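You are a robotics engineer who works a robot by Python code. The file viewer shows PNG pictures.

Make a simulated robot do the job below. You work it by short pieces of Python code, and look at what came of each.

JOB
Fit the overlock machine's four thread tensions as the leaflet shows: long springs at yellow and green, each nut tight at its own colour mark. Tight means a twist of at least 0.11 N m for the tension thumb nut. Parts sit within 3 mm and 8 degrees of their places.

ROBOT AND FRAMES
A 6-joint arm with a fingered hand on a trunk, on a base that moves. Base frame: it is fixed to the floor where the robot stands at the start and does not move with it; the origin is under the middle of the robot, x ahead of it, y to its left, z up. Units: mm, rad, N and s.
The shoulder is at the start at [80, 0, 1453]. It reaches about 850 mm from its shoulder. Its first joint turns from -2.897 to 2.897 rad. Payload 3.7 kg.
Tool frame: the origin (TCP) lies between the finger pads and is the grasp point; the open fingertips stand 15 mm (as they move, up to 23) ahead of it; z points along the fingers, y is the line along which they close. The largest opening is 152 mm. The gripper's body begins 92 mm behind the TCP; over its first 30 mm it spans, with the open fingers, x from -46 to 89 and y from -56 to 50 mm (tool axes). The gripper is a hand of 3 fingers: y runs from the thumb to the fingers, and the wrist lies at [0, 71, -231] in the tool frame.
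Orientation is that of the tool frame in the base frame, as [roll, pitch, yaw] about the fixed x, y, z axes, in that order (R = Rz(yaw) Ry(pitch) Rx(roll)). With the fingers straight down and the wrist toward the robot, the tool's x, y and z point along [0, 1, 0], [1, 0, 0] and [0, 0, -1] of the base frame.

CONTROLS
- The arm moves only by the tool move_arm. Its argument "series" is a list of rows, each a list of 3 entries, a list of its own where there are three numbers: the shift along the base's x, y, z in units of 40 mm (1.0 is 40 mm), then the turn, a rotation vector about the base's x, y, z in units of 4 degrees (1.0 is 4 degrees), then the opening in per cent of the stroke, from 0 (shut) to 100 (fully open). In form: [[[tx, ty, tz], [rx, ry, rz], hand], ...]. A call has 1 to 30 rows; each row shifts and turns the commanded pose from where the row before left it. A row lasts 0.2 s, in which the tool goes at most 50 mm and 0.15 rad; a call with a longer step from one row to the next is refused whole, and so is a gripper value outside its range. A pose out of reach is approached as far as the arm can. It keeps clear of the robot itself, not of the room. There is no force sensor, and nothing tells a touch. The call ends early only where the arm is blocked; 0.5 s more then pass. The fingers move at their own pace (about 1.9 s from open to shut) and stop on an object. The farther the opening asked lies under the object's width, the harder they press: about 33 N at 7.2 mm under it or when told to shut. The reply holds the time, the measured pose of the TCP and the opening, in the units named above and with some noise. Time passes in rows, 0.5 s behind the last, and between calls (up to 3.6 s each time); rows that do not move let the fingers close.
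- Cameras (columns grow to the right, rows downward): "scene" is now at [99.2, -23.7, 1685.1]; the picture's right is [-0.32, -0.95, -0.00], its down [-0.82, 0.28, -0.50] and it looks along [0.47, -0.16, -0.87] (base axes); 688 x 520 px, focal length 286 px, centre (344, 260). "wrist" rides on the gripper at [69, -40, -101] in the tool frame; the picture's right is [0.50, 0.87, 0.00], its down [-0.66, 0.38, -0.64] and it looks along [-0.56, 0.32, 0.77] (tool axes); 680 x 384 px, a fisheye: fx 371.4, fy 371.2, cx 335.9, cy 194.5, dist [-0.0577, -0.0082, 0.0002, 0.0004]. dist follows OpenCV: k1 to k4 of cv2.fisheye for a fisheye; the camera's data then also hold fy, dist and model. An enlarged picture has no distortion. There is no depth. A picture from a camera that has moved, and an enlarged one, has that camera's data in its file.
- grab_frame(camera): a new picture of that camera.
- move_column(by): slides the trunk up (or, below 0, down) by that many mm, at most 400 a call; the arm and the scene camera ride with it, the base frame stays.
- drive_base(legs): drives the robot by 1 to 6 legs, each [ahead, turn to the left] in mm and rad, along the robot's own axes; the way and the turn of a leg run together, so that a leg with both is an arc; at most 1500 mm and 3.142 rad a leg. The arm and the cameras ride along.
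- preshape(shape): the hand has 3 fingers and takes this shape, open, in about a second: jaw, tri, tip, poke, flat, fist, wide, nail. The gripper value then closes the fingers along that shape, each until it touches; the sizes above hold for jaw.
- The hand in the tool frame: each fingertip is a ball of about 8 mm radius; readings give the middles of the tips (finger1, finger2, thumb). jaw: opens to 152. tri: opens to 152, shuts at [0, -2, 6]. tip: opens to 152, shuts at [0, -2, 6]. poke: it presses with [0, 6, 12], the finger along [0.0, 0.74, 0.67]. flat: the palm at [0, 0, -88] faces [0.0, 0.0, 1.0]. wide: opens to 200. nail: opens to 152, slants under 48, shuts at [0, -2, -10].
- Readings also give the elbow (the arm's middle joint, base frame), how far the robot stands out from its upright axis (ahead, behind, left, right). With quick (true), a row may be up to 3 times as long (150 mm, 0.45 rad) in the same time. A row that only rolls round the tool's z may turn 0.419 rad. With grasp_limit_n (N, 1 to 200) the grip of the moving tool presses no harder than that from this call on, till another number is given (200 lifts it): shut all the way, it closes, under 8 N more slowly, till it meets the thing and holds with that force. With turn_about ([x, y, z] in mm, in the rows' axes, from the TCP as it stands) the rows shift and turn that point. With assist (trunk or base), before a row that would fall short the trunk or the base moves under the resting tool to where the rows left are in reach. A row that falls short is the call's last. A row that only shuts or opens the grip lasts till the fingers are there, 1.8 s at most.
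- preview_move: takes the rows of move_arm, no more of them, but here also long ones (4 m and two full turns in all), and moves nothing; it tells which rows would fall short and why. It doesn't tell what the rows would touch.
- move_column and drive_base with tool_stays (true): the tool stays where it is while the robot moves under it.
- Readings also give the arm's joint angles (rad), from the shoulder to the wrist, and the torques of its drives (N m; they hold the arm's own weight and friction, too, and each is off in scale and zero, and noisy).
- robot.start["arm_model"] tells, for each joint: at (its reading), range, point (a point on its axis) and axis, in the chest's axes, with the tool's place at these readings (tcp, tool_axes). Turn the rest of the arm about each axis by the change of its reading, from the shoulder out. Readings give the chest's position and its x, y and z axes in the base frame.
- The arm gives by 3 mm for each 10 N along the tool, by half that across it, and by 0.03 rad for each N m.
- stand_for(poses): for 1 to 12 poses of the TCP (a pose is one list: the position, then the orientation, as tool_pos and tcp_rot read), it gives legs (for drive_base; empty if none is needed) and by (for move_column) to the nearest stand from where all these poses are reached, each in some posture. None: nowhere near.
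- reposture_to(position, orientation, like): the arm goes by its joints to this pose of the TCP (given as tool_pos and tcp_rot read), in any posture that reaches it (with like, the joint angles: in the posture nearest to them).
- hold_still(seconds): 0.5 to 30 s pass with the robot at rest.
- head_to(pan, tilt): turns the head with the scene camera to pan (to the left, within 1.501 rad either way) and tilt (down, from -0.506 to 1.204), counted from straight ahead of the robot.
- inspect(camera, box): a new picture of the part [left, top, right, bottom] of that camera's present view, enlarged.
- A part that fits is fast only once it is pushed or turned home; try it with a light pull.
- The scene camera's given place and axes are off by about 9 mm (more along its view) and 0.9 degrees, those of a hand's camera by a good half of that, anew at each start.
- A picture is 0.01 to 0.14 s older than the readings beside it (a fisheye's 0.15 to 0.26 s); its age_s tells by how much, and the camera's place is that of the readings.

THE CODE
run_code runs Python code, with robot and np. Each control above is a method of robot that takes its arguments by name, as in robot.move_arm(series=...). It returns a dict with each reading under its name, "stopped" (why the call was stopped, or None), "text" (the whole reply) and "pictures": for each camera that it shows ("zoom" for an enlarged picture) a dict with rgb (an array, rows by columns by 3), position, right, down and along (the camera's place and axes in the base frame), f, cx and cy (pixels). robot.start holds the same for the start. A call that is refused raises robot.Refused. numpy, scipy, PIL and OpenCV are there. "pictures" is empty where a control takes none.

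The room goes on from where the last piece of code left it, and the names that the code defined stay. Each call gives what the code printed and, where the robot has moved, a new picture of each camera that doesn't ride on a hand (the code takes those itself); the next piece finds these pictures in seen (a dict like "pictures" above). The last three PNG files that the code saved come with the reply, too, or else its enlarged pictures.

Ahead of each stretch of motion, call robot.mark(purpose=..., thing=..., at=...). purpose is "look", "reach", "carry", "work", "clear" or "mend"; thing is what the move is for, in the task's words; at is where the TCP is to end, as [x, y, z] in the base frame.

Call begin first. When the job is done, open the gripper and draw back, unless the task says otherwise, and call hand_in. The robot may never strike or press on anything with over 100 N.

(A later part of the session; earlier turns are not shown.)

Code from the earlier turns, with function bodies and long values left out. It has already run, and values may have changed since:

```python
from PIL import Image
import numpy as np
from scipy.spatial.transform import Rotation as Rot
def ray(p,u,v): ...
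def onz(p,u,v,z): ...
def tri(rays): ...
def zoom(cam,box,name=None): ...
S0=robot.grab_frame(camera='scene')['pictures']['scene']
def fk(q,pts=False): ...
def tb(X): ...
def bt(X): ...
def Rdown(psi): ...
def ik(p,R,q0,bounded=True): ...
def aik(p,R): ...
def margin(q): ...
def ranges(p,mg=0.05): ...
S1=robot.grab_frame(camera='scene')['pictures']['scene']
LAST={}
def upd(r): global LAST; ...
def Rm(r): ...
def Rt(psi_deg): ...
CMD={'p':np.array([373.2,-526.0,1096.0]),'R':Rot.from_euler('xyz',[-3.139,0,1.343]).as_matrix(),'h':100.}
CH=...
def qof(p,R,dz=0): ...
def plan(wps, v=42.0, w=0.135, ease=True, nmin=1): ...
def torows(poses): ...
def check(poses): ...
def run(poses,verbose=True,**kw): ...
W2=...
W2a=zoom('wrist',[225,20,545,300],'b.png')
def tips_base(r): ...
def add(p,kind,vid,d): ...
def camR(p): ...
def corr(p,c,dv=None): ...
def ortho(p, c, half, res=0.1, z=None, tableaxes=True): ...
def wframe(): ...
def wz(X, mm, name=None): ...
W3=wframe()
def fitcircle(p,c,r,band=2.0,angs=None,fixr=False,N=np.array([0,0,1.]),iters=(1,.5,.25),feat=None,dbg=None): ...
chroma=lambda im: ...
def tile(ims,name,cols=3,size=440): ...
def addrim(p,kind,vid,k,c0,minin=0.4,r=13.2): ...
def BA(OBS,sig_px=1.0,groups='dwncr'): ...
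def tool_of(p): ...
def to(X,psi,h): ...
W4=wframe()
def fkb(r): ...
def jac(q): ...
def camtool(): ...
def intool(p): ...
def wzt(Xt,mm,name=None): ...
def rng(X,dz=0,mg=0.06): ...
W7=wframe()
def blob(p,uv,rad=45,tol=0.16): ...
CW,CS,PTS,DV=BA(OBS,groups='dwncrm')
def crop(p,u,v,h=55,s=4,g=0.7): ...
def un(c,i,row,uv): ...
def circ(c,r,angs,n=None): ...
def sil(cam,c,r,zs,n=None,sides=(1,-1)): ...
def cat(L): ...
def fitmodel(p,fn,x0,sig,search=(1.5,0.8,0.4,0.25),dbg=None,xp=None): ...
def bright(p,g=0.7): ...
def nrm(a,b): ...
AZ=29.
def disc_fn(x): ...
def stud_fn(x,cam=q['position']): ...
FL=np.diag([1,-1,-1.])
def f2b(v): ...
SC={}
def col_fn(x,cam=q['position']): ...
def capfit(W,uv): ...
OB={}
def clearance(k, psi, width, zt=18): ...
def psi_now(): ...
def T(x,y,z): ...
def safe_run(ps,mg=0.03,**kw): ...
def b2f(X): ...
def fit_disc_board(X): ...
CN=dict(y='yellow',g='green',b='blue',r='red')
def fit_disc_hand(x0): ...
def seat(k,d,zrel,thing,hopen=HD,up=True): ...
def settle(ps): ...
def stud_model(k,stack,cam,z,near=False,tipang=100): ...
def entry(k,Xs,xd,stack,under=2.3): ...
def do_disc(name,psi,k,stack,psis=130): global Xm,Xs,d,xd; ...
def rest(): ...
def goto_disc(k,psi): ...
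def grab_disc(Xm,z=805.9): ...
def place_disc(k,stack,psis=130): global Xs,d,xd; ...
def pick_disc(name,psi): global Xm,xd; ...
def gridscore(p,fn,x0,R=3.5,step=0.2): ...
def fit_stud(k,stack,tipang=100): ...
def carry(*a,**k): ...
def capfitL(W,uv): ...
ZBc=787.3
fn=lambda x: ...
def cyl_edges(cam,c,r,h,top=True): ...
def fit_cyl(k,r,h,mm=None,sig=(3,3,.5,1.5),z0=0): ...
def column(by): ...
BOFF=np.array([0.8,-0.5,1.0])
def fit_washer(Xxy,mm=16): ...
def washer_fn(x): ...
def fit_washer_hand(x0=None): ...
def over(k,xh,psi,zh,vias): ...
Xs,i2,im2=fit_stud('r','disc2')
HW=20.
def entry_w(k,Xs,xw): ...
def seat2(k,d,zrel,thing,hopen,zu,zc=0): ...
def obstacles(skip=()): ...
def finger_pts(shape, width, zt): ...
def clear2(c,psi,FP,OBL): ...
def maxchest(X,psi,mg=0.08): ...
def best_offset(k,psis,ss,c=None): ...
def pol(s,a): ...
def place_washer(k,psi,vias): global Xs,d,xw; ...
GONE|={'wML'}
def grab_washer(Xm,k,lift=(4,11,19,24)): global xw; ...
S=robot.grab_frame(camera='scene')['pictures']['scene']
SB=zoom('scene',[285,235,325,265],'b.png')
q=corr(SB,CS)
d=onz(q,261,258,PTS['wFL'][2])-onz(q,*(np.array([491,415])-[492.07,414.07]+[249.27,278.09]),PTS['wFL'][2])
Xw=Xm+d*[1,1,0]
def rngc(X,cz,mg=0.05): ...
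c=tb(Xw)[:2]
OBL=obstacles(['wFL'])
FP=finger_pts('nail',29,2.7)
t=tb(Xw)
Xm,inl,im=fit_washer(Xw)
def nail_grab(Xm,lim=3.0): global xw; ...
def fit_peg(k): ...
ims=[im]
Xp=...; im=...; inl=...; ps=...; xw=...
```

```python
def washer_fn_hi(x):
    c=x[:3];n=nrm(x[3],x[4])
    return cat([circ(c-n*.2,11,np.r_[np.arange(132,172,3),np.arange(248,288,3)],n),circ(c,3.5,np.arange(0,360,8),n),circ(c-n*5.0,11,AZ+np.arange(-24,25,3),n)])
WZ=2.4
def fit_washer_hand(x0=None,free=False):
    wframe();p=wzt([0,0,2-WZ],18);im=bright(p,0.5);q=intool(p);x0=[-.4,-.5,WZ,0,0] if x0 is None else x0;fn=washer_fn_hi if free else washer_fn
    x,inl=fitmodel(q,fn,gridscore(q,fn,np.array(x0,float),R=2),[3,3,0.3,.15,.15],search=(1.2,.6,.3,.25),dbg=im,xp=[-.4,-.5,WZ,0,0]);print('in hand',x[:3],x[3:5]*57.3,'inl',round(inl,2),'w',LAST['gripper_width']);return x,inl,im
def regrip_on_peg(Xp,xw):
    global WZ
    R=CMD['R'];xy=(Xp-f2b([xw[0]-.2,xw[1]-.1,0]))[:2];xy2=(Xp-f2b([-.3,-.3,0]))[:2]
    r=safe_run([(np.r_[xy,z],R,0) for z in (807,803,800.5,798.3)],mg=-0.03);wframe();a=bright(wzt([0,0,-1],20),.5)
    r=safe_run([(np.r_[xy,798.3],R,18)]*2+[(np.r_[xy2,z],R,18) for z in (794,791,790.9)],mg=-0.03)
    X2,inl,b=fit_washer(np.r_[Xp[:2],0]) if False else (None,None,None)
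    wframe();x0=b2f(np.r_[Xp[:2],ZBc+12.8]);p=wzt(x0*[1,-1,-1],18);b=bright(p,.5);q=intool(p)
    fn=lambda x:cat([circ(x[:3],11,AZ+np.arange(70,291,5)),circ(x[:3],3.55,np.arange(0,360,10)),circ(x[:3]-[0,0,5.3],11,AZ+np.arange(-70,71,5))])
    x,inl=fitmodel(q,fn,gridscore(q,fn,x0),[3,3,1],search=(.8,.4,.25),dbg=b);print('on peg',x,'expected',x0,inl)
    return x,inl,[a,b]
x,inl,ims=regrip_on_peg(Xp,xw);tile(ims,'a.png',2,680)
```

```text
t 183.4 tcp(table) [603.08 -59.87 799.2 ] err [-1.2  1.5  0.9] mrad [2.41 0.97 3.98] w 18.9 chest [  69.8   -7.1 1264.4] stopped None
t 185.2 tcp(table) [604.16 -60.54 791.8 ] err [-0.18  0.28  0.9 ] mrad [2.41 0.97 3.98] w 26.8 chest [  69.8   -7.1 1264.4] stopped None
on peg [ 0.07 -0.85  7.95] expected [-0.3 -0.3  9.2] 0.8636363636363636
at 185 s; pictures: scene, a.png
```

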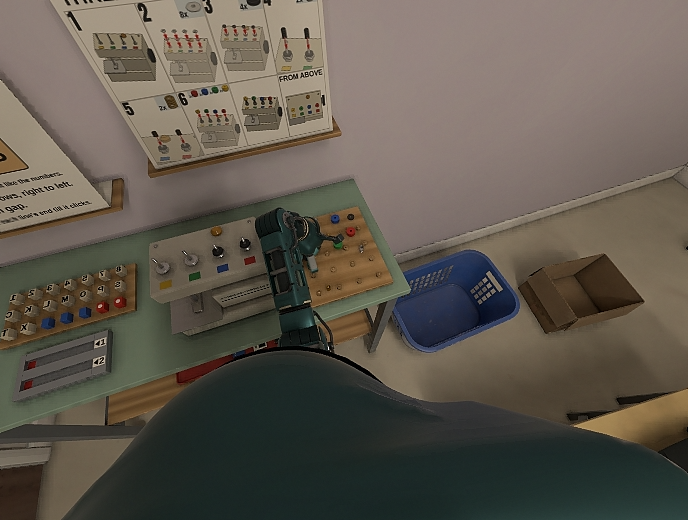

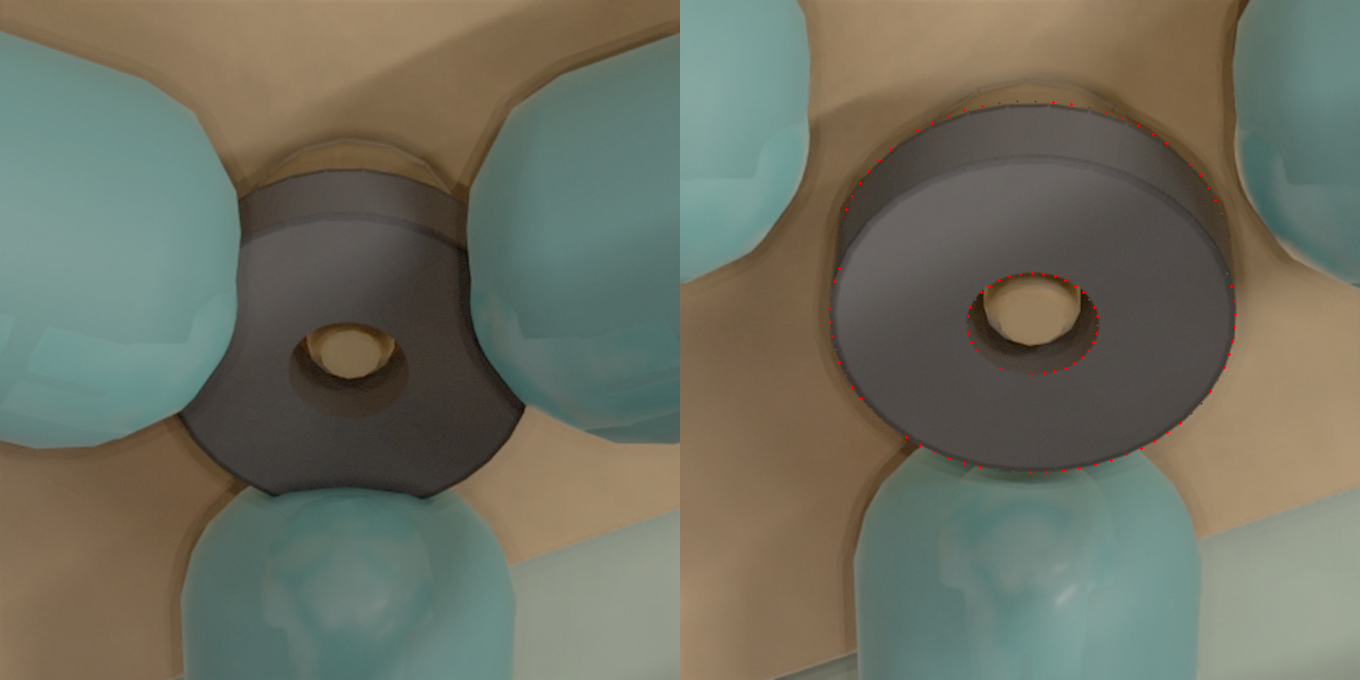

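```python
def close_on_peg(k):
    global xw,WZ
    R=CMD['R'];P=CMD['p']-[0,0,0.7]
    r=safe_run([(P,R,18)]+[(P,R,0)]*3,grasp_limit_n=5,mg=-0.03);print(r['fingertips']);WZ=8.6
    xw,inl,im=fit_washer_hand(free=True);ims=[im]
    try:
        assert inl>0.6 and 17<LAST['gripper_width']<24
        robot.mark(purpose='carry',thing='black washer to the %s stud'%CN[k],at=[float(a) for a in SC[k][:2]]+[960.])
        r=safe_run([(P+[0,0,z],R,0) for z in (5,13,22,26)],mg=-0.03);xw,inl,im=fit_washer_hand(xw);ims.append(im)
        assert inl>0.6 and 17<LAST['gripper_width']<24 and np.abs(xw[3:5]).max()<0.1
    finally: tile(ims,'a.png',2,500)
def place_washer(k,psi,vias):
    global xw,Xs,d
    ims=[]
    try:
        ps=over(k,xw,psi,SC[k][2]+22,vias);print(check(ps));safe_run(ps);rest()
        xw,i1,im1=fit_washer_hand(xw);Xs,i2,im2=fit_stud(k,'disc2');ims+=[im1,im2]
        assert i1>0.6 and i2>0.5 and np.abs(xw[3:5]).max()<0.14 and np.linalg.norm(Xs-SC[k])<3.5 and LAST['gripper_width']>14
        xm=xw.copy();xm[:2]-=xw[3:5]*3.5
        d,inl,im,xw=entry_w(k,Xs,xm);ims+=im;d=d+xw[3:5]*3;print('corr',d)
        assert inl>0.4 and np.linalg.norm(d)<1.5 and LAST['gripper_width']>14
        ims+=seat2(k,d,960.3,'black washer',HW,SC[k][2]+20,zc=-5)
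        SC[k][:2]=(CMD['p']+f2b(xw[:3]-[xw[3]*3,xw[4]*3,0]))[:2]
    finally: tile(ims,'b.png',3,440)
close_on_peg('g')
column(147);print(LAST['gripper_width']);xw,inl,im=fit_washer_hand(xw);assert inl>0.6 and LAST['gripper_width']>17
place_washer('g',135,[(598,-30,1002,129),(585,40,1016,133)])
```

```text
t 186.3 tcp(table) [603.62 -60.87 790.4 ] err [-0.78  0.08  0.2 ] mrad [2.41 0.97 3.98] w 19.0 chest [  70.    -7.2 1264.4] stopped None
[[13.9, 8.2, -9.7], [-15.4, 8.0, -10.2], [0.2, -17.1, -11.2]]
in hand [-1.19 -0.19 10.4 ] [2.63 2.31] inl 0.79 w 19.0
t 187.5 tcp(table) [602.99 -59.07 815.8 ] err [-0.98  1.98 -0.4 ] mrad [0.55 0.22 3.98] w 19.0 chest [  69.8   -7.1 1264.4] stopped None
in hand [-2.18 -0.53 10.07] [5.3  3.78] inl 0.6 w 19.0
Traceback (most recent call last):
  File "code77", line 26, in <module>
    close_on_peg('g')
    ~~~~~~~~~~~~^^^^^
  File "code77", line 11, in close_on_peg
    assert inl>0.6 and 17<LAST['gripper_width']<24 and np.abs(xw[3:5]).max()<0.1
           ^^^^^^^^^^^^^^^^^^^^^^^^^^^^^^^^^^^^^^^^^^^^^^^^^^^^^^^^^^^^^^^^^^^^^
AssertionError
at 187 s; pictures: scene, a.png
```

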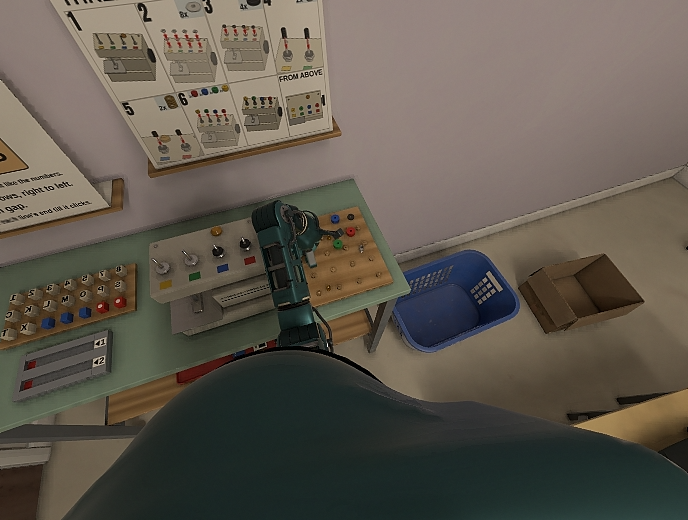

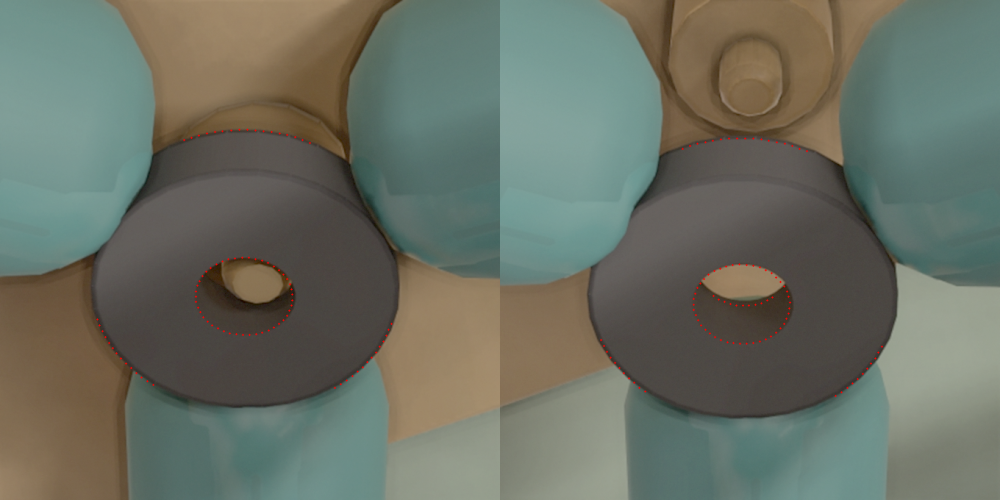

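```python
def washer_fn_hi(x):
    c=x[:3];n=nrm(x[3],x[4])
    return cat([circ(c-n*.3,11,AZ+np.arange(95,266,4),n),circ(c,3.5,np.arange(0,360,8),n),circ(c-n*5.0,11,AZ+np.arange(-24,25,3),n),circ(c-n*.3,10.9,AZ+np.arange(-40,41,8),n)])
def fit_washer_hand(x0=None,free=True):
    wframe();p=wzt([0,0,2-WZ],18);im=bright(p,0.5);q=intool(p);x0=[-.4,-.5,WZ,0,0] if x0 is None else x0;fn=washer_fn_hi if WZ>6 else washer_fn
    x,inl=fitmodel(q,fn,gridscore(q,fn,np.array(x0,float),R=2),[3,3,1 if WZ>6 else .3,.15,.15],search=(1.0,.6,.3,.25),dbg=im,xp=[-.4,-.5,WZ,0,0]);print('in hand',x[:3],x[3:5]*57.3,'inl',round(inl,2),'w',LAST['gripper_width']);return x,inl,im
WZ=9.5
xw,inl,im=fit_washer_hand(np.array([-1.5,-.3,10,0,0]));Image.fromarray(im).save('a.png')
```

```text
in hand [-0.31  0.33 12.56] [2.82 1.15] inl 0.79 w 19.0
at 187 s; pictures: a.png
```

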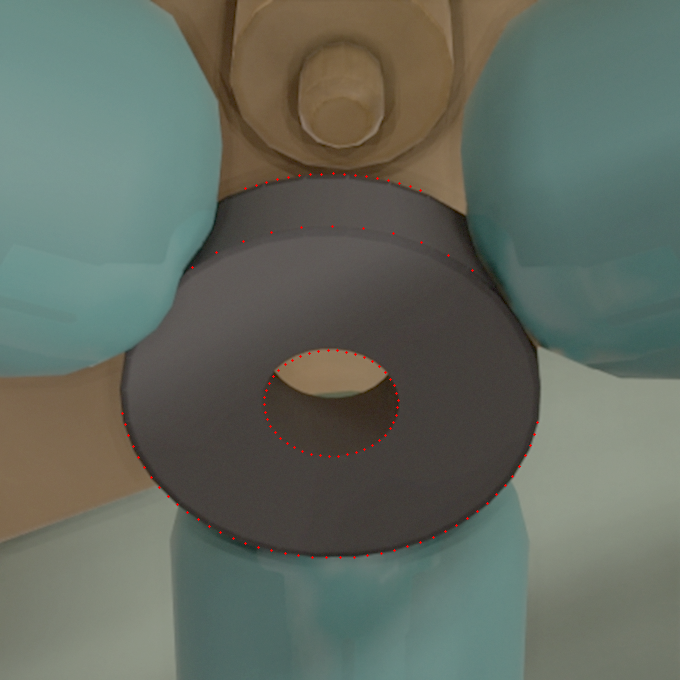

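```python
def circum():
    t=np.array(LAST['fingertips'])[:,:2]*[1,-1];s=np.linalg.solve(np.c_[2*t,np.ones(3)],(t**2).sum(1));return s[:2],np.sqrt(s[2]+s[:2]@s[:2])
def fit_washer_hand(x0=None,free=True):
    wframe();p=wzt([0,0,2-WZ],18);im=bright(p,0.5);q=intool(p);x0=np.array([-.4,-.5,WZ,0,0] if x0 is None else x0,float);fn=washer_fn_hi if WZ>6 else washer_fn
    x,inl=fitmodel(q,fn,gridscore(q,fn,x0,R=2),[3,3,1 if WZ>6 else .3,.15,.15],search=(1.0,.6,.3,.25),dbg=im,xp=[-.4,-.5,WZ,0,0]);print('in hand',x[:3],x[3:5]*57.3,'inl',round(inl,2),'w',LAST['gripper_width'],'tips',circum())
    if WZ>6:
        x=x.copy();v=q['position']-x[:3];x[:3]+=v/v[2]*(-1.1)
    return x,inl,im
WZ=11.3
column(147);xw,inl,im=fit_washer_hand(xw);Image.fromarray(im).save('a.png');assert inl>0.6 and LAST['gripper_width']>17
def place_washer(k,psi,vias):
    global xw,Xs,d
    ims=[]
    try:
        ps=over(k,xw,psi,SC[k][2]+20,vias);print(check(ps));safe_run(ps);rest()
        xw,i1,im1=fit_washer_hand(xw);Xs,i2,im2=fit_stud(k,'disc2');ims+=[im1,im2]
        assert i1>0.6 and i2>0.5 and np.abs(xw[3:5]).max()<0.14 and np.linalg.norm(Xs-SC[k])<3.5 and LAST['gripper_width']>14
        xm=xw.copy();xm[:2]-=xw[3:5]*3.5
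        d,inl,im,xw=entry_w(k,Xs,xm);ims+=im;d=d+xw[3:5]*3;print('corr',d)
        assert inl>0.4 and np.linalg.norm(d)<1.3 and LAST['gripper_width']>14
        ims+=seat2(k,d,959.8,'black washer',HW,SC[k][2]+20,zc=-5)
        SC[k][:2]=(CMD['p']+f2b(xw[:3]-[xw[3]*3,xw[4]*3,0]))[:2]
    finally: tile(ims,'b.png',3,440)
place_washer('g',135,[(598,-30,1002,129),(585,40,1014,133)])
```

```text
column 147 travel 147.0 tool dz 146.3 err [-0.28  1.38 -1.1 ] chest [  69.6   -8.5 1405.8] None
in hand [-0.6   0.48 12.58] [0.44 2.26] inl 0.8 w 19.0 tips (array([-0.76,  0.18]), np.float64(16.951350090590555))
[0.31, 0.25, 0.2, 0.17, 0.15, 0.14, 0.14, 0.14]
t 191.9 tcp(table) [ 576.87  194.08 1014.5 ] err [-0.89  1.92  0.1 ] mrad [ 5.08  4.32 -0.56] w 18.0 chest [  69.4   -8.1 1405.8] stopped None
in hand [-0.72  0.37 12.23] [2.52 3.48] inl 0.88 w 17.9 tips (array([-0.62,  0.16]), np.float64(17.064060876605335))
stud g [-2.47  0.58  0.    0.  ] inl 0.78 vs known [1.18 0.07 0.  ]
in hand [-0.65  0.24 12.53] [2.18 2.47] inl 0.83 w 18.3 tips (array([-0.74,  0.1 ]), np.float64(17.135116738398906))
entry offset [0.17 0.02] inl 0.86
corr [0.28 0.15]
t 195.6 tcp(table) [578.83 193.21 961.2 ] err [-0.14  1.25  1.4 ] mrad [ 4.23  3.79 -1.56] w 17.7 chest [  69.2   -8.4 1405.8] stopped None
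t 198.0 tcp(table) [ 578.1   193.24 1014.5 ] err [-0.84  1.45  0.1 ] mrad [ 5.28  2.09 -0.55] w 29.4 chest [  69.6   -8.3 1405.8] stopped None
at 198 s; pictures: scene, a.png, b.png
```

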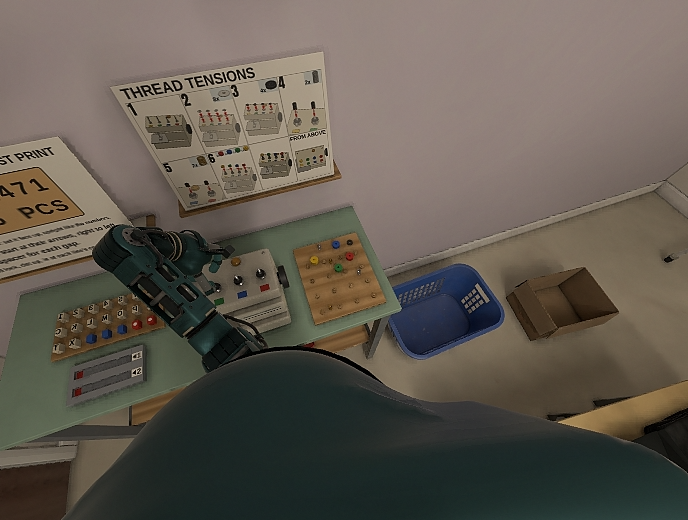

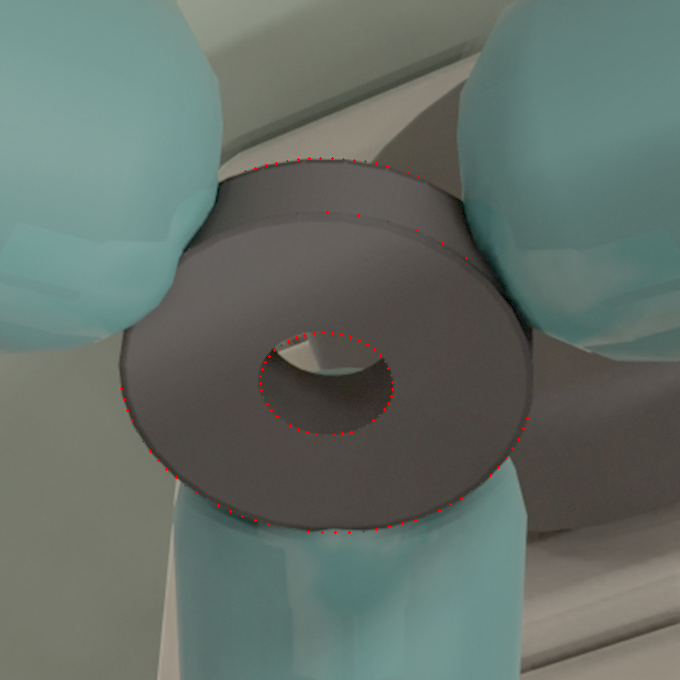

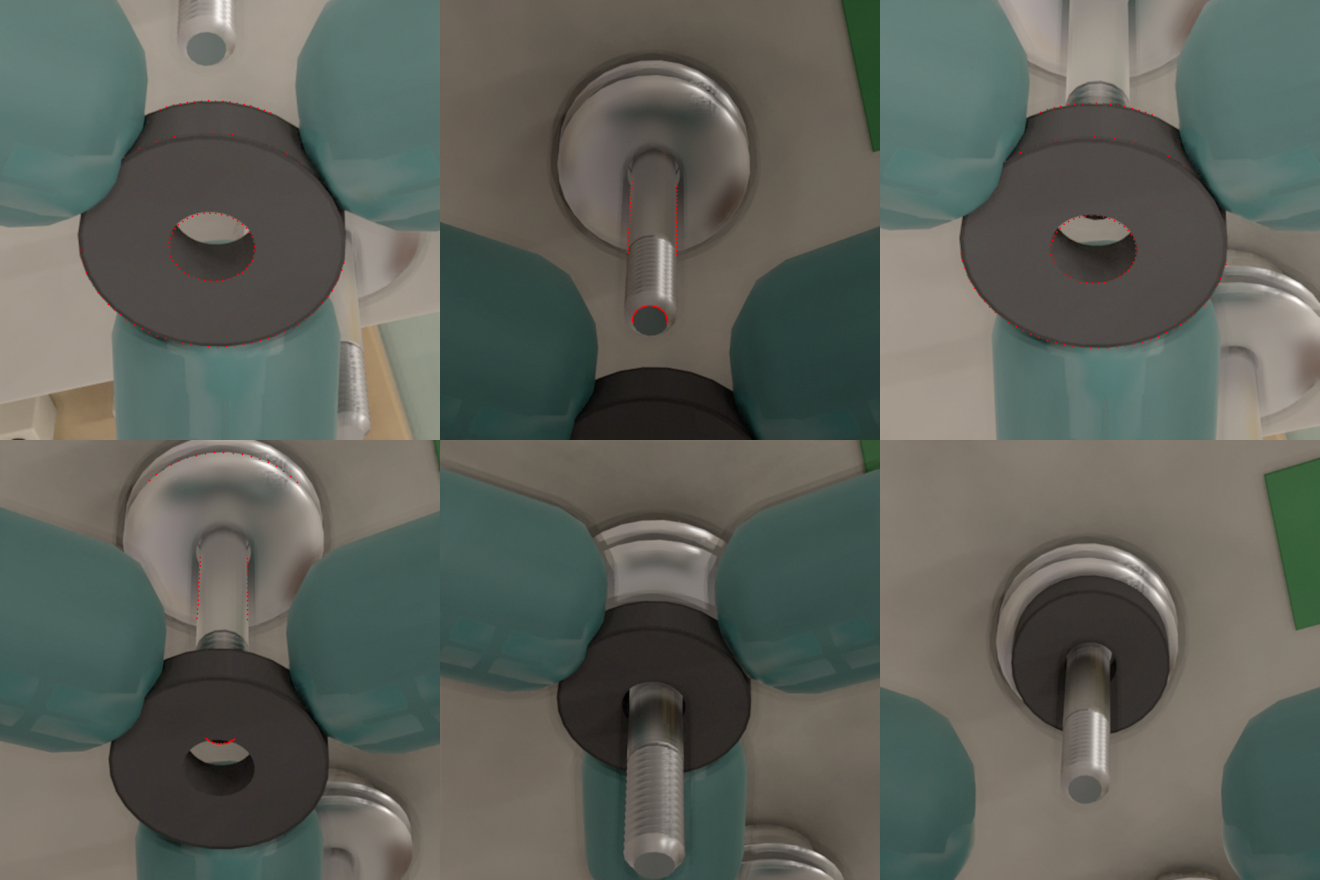

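```python
X,e=tri([ray(corr(W2,CW),600,18),ray(corr(W3,CW),610,50),ray(corr(W4,CW),621,59),ray(corr(W7,CW),551,8)]);print('button',tb(X),e)
for z in (X[2]-60,X[2]-20):
    print(z,[tb(onz(corr(W2a,CW),u,v,z))[:2] for u,v in [(447,10),(470,70),(520,115),(580,142),(640,150)]])
qa=corr(S0,CS);qb=corr(S1,CS)
print('foot',tb(onz(qa,190,376,0)),tb(onz(corr(S,CS),372,357,0)))
for z in (100,200,300,400):print(z,tb(onz(qa,166,361,z)),tb(onz(qa,240,355,z)),tb(onz(corr(W2a,CW),268,10,z)),tb(onz(corr(W2a,CW),100,222,z)))
def rng3(X,bx,cz,mg=0.05):
    X=np.array(X,float)-[bx,0,0];ok=[a for a in range(0,215,2) if margin(qof(bt(X),Rt(a),cz-CH['p'][2]))>mg and qof(bt(X),Rt(a),cz-CH['p'][2])[6]<0];return (ok[0],ok[-1]) if ok else None
for bx in (35,0,-40,-80,-110):
    print(bx,{k:rng3((*tb(SC[k])[:2],SC[k][2]+10),bx,1477) for k in 'rbgy'})
```

```text
button [-15.03 203.06 234.21] [3.7569519612257904, 0.1404727255528141, 1.8553151178916762, 3.5632237324850626]
174.21184113844058 [array([ 337.78, -103.03]), array([352.42, -24.11]), array([332.93,  72.37]), array([290.82, 163.79]), array([235.96, 233.67])]
214.21184113844058 [array([ 342.92, -114.87]), array([356.93, -39.33]), array([338.28,  53.03]), array([297.97, 140.54]), array([245.45, 207.43])]
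foot [429.75 802.22   0.  ] [ 447.16 -292.13    0.  ]
100 [497.73 894.73 100.  ] [495.64 506.97 100.  ] [ 497.9  -250.69  100.  ] [ 889.44 -227.72  100.  ]
200 [473.15 838.12 200.  ] [471.19 474.72 200.  ] [ 493.96 -263.52  200.  ] [ 846.75 -242.82  200.  ]
300 [448.56 781.52 300.  ] [446.74 442.47 300.  ] [ 490.02 -276.34  300.  ] [ 804.06 -257.92  300.  ]
400 [423.98 724.91 400.  ] [422.29 410.22 400.  ] [ 486.08 -289.17  400.  ] [ 761.37 -273.02  400.  ]
35 {'r': (100, 178), 'b': (106, 186), 'g': (112, 194), 'y': (112, 202)}
0 {'r': (92, 178), 'b': (98, 186), 'g': (100, 192), 'y': (96, 200)}
-40 {'r': (80, 178), 'b': (80, 184), 'g': (76, 192), 'y': (102, 198)}
-80 {'r': (76, 178), 'b': (90, 184), 'g': (108, 190), 'y': (130, 196)}
-110 {'r': (100, 178), 'b': (114, 184), 'g': (130, 190), 'y': (152, 196)}
at 198 s; pictures: none, as the robot has not moved
```

```python
GONE|={'wFL'};WZ=2.4
Xw=PTS['wFR']-BOFF+bt([0.5,-0.7,0]);t=tb(Xw);FP=finger_pts('nail',29,2.7);OBL=obstacles(['wFR'])
print([(p,round(clear2(t[:2],p,FP,OBL)[0],1),maxchest((t[0]-35,t[1],787),p,0.12)) for p in range(66,82,2)])
ps=plan([(T(600,40,1014),Rt(128),HW),(T(650,-120,1020),Rt(102),HW),(T(t[0]-35,t[1],1040),Rt(75),HW)],v=46);print(check(ps))
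robot.mark(purpose='reach',thing='black washer',at=[float(Xw[0]),float(Xw[1]),788.])
safe_run(ps);c0=np.array(LAST['robot x, y, heading']);ch0=CH['p'].copy()
r=upd(robot.drive_base(legs=[[35,0]]));c1=np.array(r['robot x, y, heading']);print(c0,c1,r['stopped'],r['chest position'],r['chest axes'])
def rebase(c0,c1):
    Rz=Rot.from_euler('z',c1[2]-c0[2]).as_matrix();CMD['p']=Rz@(CMD['p']-[c0[0],c0[1],0])+[c1[0],c1[1],0];CMD['R']=Rz@CMD['R']
    CH['p']=np.array(LAST['chest position']);CH['R']=np.array(LAST['chest axes']).T;print('err after drive',np.array(LAST['tool_pos'])-CMD['p'],tb(CMD['p']))
rebase(c0,c1)
```

```text
[(66, np.float64(6.4), 1150), (68, np.float64(7.9), 1160), (70, np.float64(9.3), 1170), (72, np.float64(7.6), 1180), (74, np.float64(5.6), 1190), (76, np.float64(3.7), 1200), (78, np.float64(1.9), 1200), (80, np.float64(0.1), 1210)]
[0.14, 0.16, 0.18, 0.2, 0.21, 0.22, 0.25, 0.27, 0.26, 0.27, 0.29, 0.31]
t 201.0 tcp(table) [ 677.17 -228.38 1040.1 ] err [0.31 0.59 0.1 ] mrad [ 1.95  2.36 -2.54] w 29.4 chest [  69.4   -8.1 1405.8] stopped None
[73.6  -8.3  -0.23] [108.7  -17.5   -0.23] None [106.3, -17.3, 1408.4] [[0.974, -0.2266, -0.0013], [0.2266, 0.974, 0.0004], [0.0012, -0.0007, 1.0]]
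err after drive [ 3.29  4.92 -0.1 ] [ 712.32 -232.34 1040.  ]
at 202 s; pictures: scene
```

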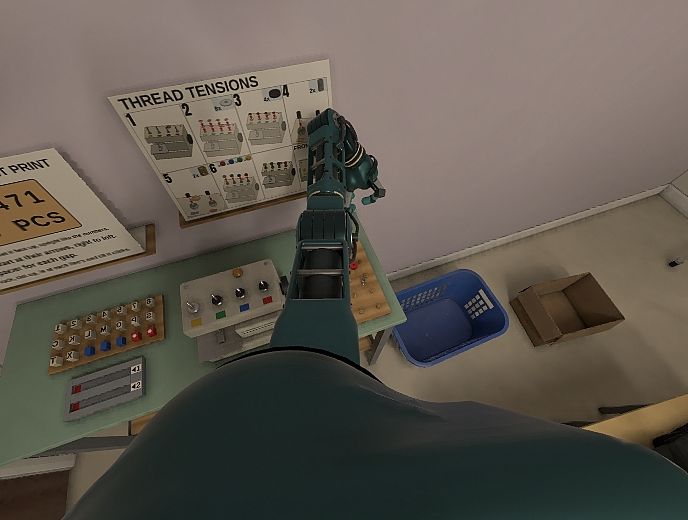

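```python
print(c1[2]-c0[2]);CMD['p']=ps[-1][0]+[35.3,-9.0,0];CMD['R']=ps[-1][1]
column(-228);r=rest();print(np.array(r['tool_pos'])-CMD['p'],Rot.from_matrix(Rm(r)@CMD['R'].T).as_rotvec()*1000,r['chest position'],LAST['gripper_width'])
Xm,inl,im=fit_washer(Xw);print(Xm-Xw,tb(Xm))
tile([im,bright(zoom('wrist',[100,30,580,380]))],'a.png',2,680)
```

```text
-0.0040000000000000036
column -228 travel -228.0 tool dz -226.7 err [-1.19  3.39  1.2 ] chest [ 104.8  -15.9 1180.4] None
[-0.89  3.19  1.1 ] [-0.46  2.52  0.46] [104.9, -15.9, 1180.7] 29.4
washer [ -1.26   0.02 -19.73] expected [  1.55  -0.28 -19.2 ] inl 0.95
[ 2.33 -1.59 -0.92] [ 714.64 -230.03  792.27]
at 206 s; pictures: scene, a.png
```

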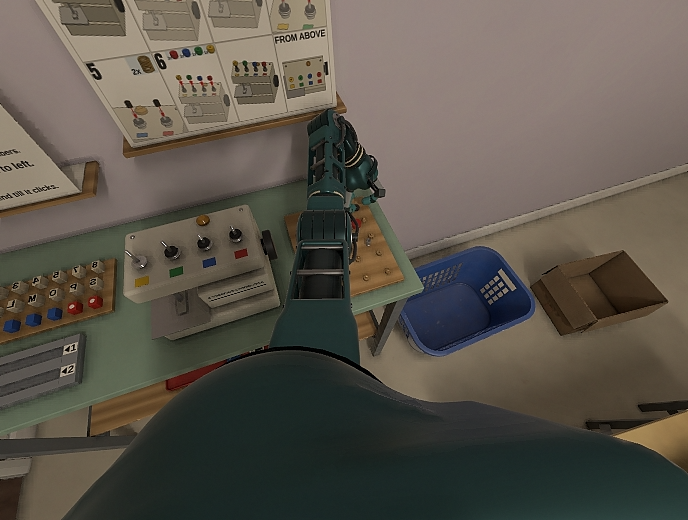

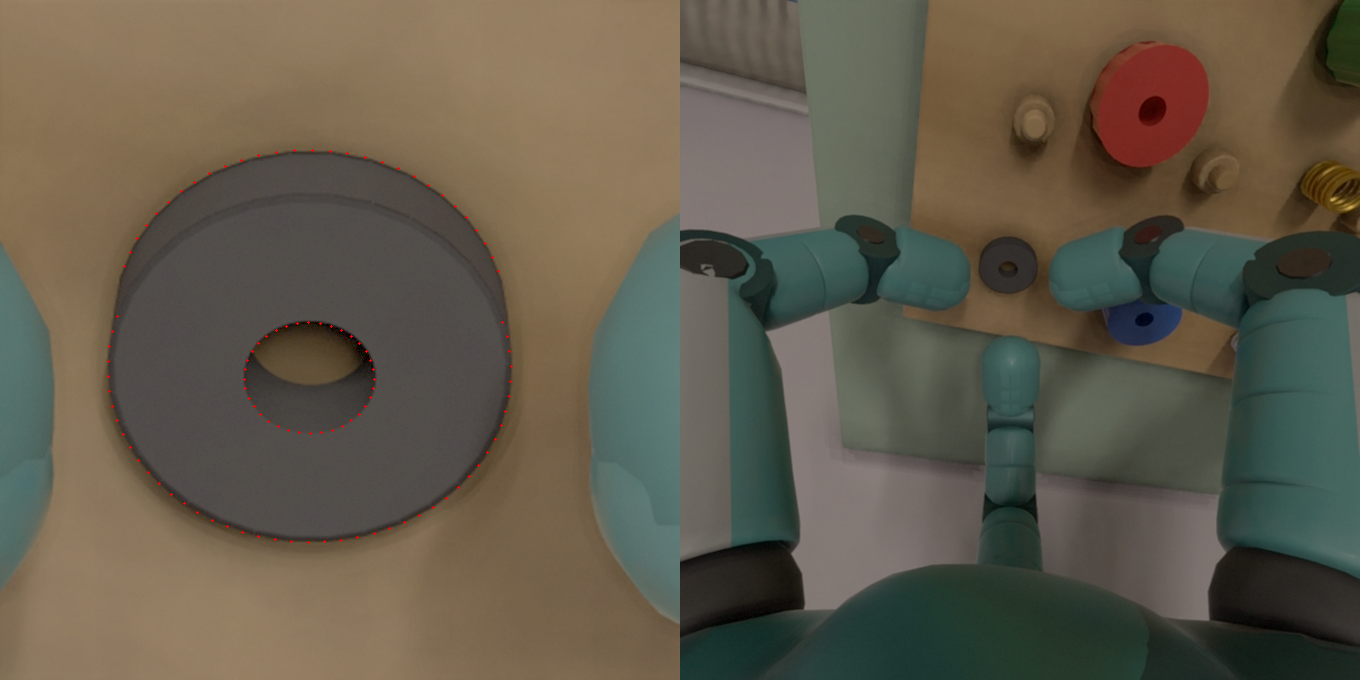

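```python
sh=np.array([-1.5,1.8,0]);CMD['p']=CMD['p']+sh;Xm=Xm+sh
c=tb(bt(OB['p23'][0])-BOFF)[:2];OBL=obstacles(['p23','wFR']);FP=finger_pts('nail',27,3.2);print([(p,clear2(c,p,FP,OBL),round(margin(qof(T(*c,814),Rt(p))),2)) for p in (124,128,132,136)])
R=CMD['R'];safe_run([(np.r_[(Xm-f2b([-.3,-.3,0]))[:2],802],R,HW)],verbose=False) if False else None
def nail_grab(Xm,lim=3.0):
    global xw
    R=CMD['R'];h=CMD['h'];xy=(Xm-f2b([-0.3,-0.3,0]))[:2];zg=Xm[2]-4.1
    r=safe_run([(np.r_[xy,z],R,h) for z in (zg+15,zg+7,zg+2,zg,zg)]+[(np.r_[xy,zg],R,0)]*3,grasp_limit_n=lim,mg=-0.06);print(r['fingertips'])
    xw,inl,im=fit_washer_hand();return inl,im
inl,im=nail_grab(Xm);ims=[im]
try:
    assert inl>0.6 and xw[2]>1.5 and 15<LAST['gripper_width']<22 and np.linalg.norm(xw[:2])<3
    Xp=bt(OB['p23'][0])-BOFF+bt([0.5,-0.7,0]);tg=np.r_[(Xp-Rt(132)@FL@np.array([xw[0],xw[1],0]))[:2],ZBc+28];P=CMD['p'].copy();R=CMD['R']
    robot.mark(purpose='carry',thing='black washer onto a peg, to grip it at mid height',at=[float(tg[0]),float(tg[1]),798.])
    ps=[(P+[0,0,7],R,0),(P+[0,0,16],R,0),(P+[0,0,26],R,0)]+[(np.r_[(P+f*(tg-P))[:2],z],Rt(75+57*a),0) for f,a,z in ((.1,.12,817),(.25,.265,817),(.42,.41,817),(.6,.555,817),(.77,.7,817),(.9,.845,817),(.98,.97,816),(1,1,815.3),(1,1,815.2))]
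    safe_run(ps,mg=-0.06);xw,inl,im=fit_washer_hand(xw);ims.append(im);Xp,i2,im=fit_peg('p23');ims.append(im);ims.append(bright(zoom('wrist',[100,30,580,380])))
finally: tile(ims,'a.png',2,560)
```

```text
[(124, (np.float64(2.2467173106303466), 'sB'), np.float64(0.25)), (128, (np.float64(2.269572095668922), 'r24'), np.float64(0.19)), (132, (np.float64(1.5813775590176011), 'r24'), np.float64(0.13)), (136, (np.float64(2.985253547449662), 'r24'), np.float64(0.07))]
t 208.3 tcp(table) [ 713.4  -227.35  789.7 ] err [1.31 1.22 1.53] mrad [1.47 1.48 1.46] w 18.2 chest [ 104.9  -15.7 1180.7] stopped None
[[14.3, 7.8, -9.8], [-15.7, 8.2, -9.5], [0.0, -16.8, -11.1]]
in hand [ 0.02 -1.1   2.58] [0.69 0.43] inl 0.97 w 18.2 tips (array([-0.81, -0.12]), np.float64(16.943388269816218))
t 211.2 tcp(table) [ 607.46 -235.54  817.  ] err [0.51 0.48 1.8 ] mrad [-1.48  1.47  0.81] w 17.5 chest [ 104.9  -16.  1180.7] stopped None
in hand [-0.29 -0.68  2.73] [0.54 1.76] inl 0.88 w 17.5 tips (array([-0.81,  0.07]), np.float64(17.036584214968133))
peg [-0.14 -1.77] expected [  0.39  -1.43 -27.9 ] 0.91
at 211 s; pictures: scene, a.png
```

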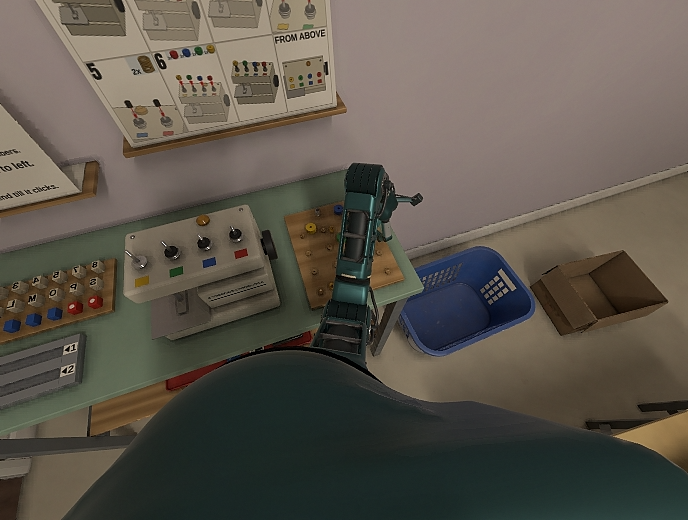

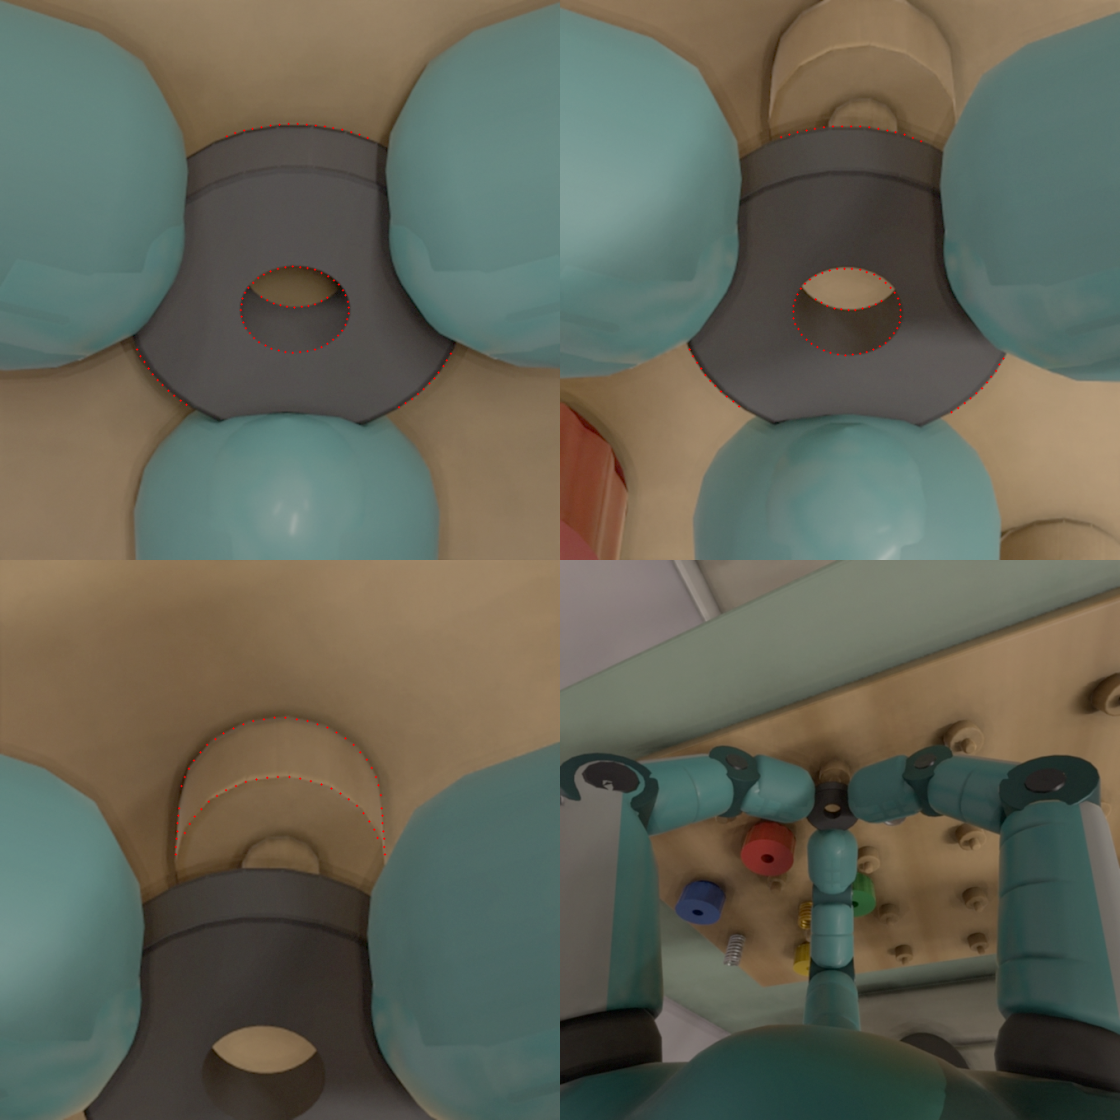

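```python
x,inl,ims=regrip_on_peg(Xp,xw)
if inl>0.6 and np.linalg.norm(x[:2])<2:
    R=CMD['R'];P=CMD['p'].copy()
    r=safe_run([(P,R,0)]*3,grasp_limit_n=4.5,mg=-0.03);WZ=9.0
    xw,inl,im=fit_washer_hand();ims.append(im)
ims.append(bright(zoom('wrist',[100,30,580,380])))
tile(ims,'a.png',2,560)
```

```text
t 212.5 tcp(table) [ 607.89 -235.65  799.7 ] err [ 1.7  -0.42  1.4 ] mrad [-1.48  1.47 -1.19] w 17.6 chest [ 104.8  -15.9 1180.7] stopped None
t 214.7 tcp(table) [ 605.59 -233.31  791.6 ] err [0.06 1.86 0.7 ] mrad [-1.48  1.47 -1.19] w 26.6 chest [ 104.9  -15.9 1180.7] stopped None
on peg [-0.04  0.28  9.73] expected [-0.3 -0.3  9.2] 0.8909090909090909
t 215.9 tcp(table) [ 605.64 -233.51  791.7 ] err [0.06 1.66 0.8 ] mrad [-1.48  1.47 -1.19] w 19.5 chest [ 104.8  -15.9 1180.7] stopped None
in hand [ 0.54 -0.57 11.56] [-2.26  0.09] inl 0.72 w 19.5 tips (array([-0.68, -0.14]), np.float64(16.97283914987114))
at 216 s; pictures: scene, a.png
```

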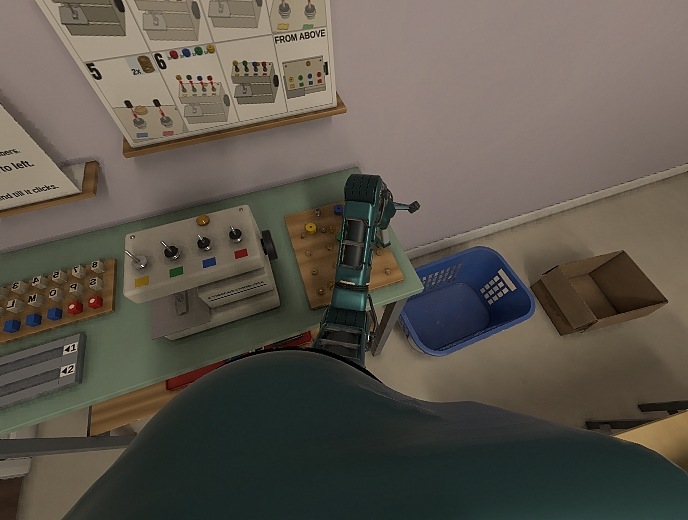

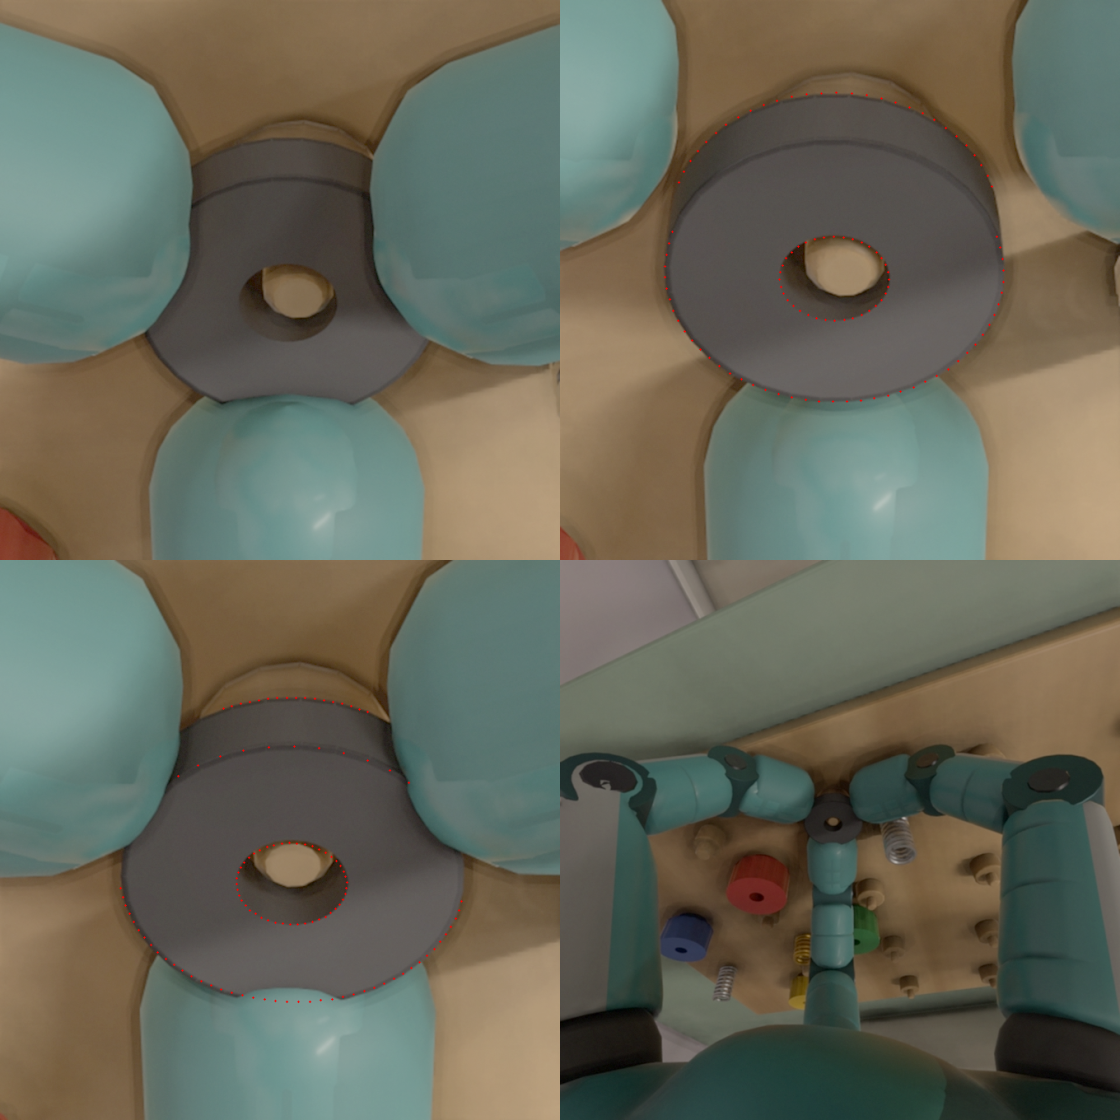

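```python
robot.mark(purpose='carry',thing='black washer to the yellow stud',at=[float(a) for a in SC['y'][:2]]+[960.])
P=CMD['p'].copy();WZ=10.5
safe_run([(P+[0,0,z],R,0) for z in (5,13,22)],mg=-0.03);assert LAST['gripper_width']>16
column(258);xw,inl,im=fit_washer_hand(xw);Image.fromarray(im).save('a.png');assert inl>0.6 and LAST['gripper_width']>16
place_washer('y',138,[(592,-60,1035,133),(582,60,1018,135)])
```

```text
t 216.9 tcp(table) [ 606.75 -234.27  812.9 ] err [0.96 0.66 0.  ] mrad [-1.48  1.47 -1.19] w 19.0 chest [ 104.8  -16.  1180.7] stopped None
column 258 travel 258.0 tool dz 257.7 err [ 0.66  0.86 -0.3 ] chest [ 105.3  -16.8 1435.1] None
in hand [ 0.11 -0.73 11.28] [-0.71  0.96] inl 0.72 w 19.6 tips (array([-0.19, -0.63]), np.float64(17.434310580309507))
[0.19, 0.26, 0.3, 0.28, 0.26, 0.23, 0.21, 0.18, 0.16, 0.15, 0.15, 0.15, 0.15]
t 223.7 tcp(table) [ 577.8   251.22 1017.6 ] err [-0.02  0.49  3.2 ] mrad [-6.05  0.68 -2.91] w 19.3 chest [ 105.   -16.3 1435.1] stopped None
in hand [-0.17 -1.19 10.69] [0.37 0.23] inl 0.9 w 19.1 tips (array([ 0.28, -0.36]), np.float64(17.156628639358956))
stud y [-1.15 -1.82  0.    0.  ] inl 0.92 vs known [0.01 0.76 0.  ]
in hand [-0.26 -1.17 10.73] [0.29 0.58] inl 0.89 w 19.7 tips (array([ 0.28, -0.36]), np.float64(17.156628639358956))
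entry offset [0.39 0.8 ] inl 0.79
corr [0.4  0.83]
t 227.4 tcp(table) [579.29 251.88 962.  ] err [1.41 1.49 2.2 ] mrad [-6.37  2.89 -3.9 ] w 19.4 chest [ 104.1  -15.5 1435.8] stopped None
t 229.8 tcp(table) [ 577.    251.13 1016.3 ] err [-0.99  1.29  1.9 ] mrad [-6.05  0.67 -1.91] w 29.7 chest [ 104.1  -15.8 1435.8] stopped None
at 230 s; pictures: scene, a.png, b.png
```

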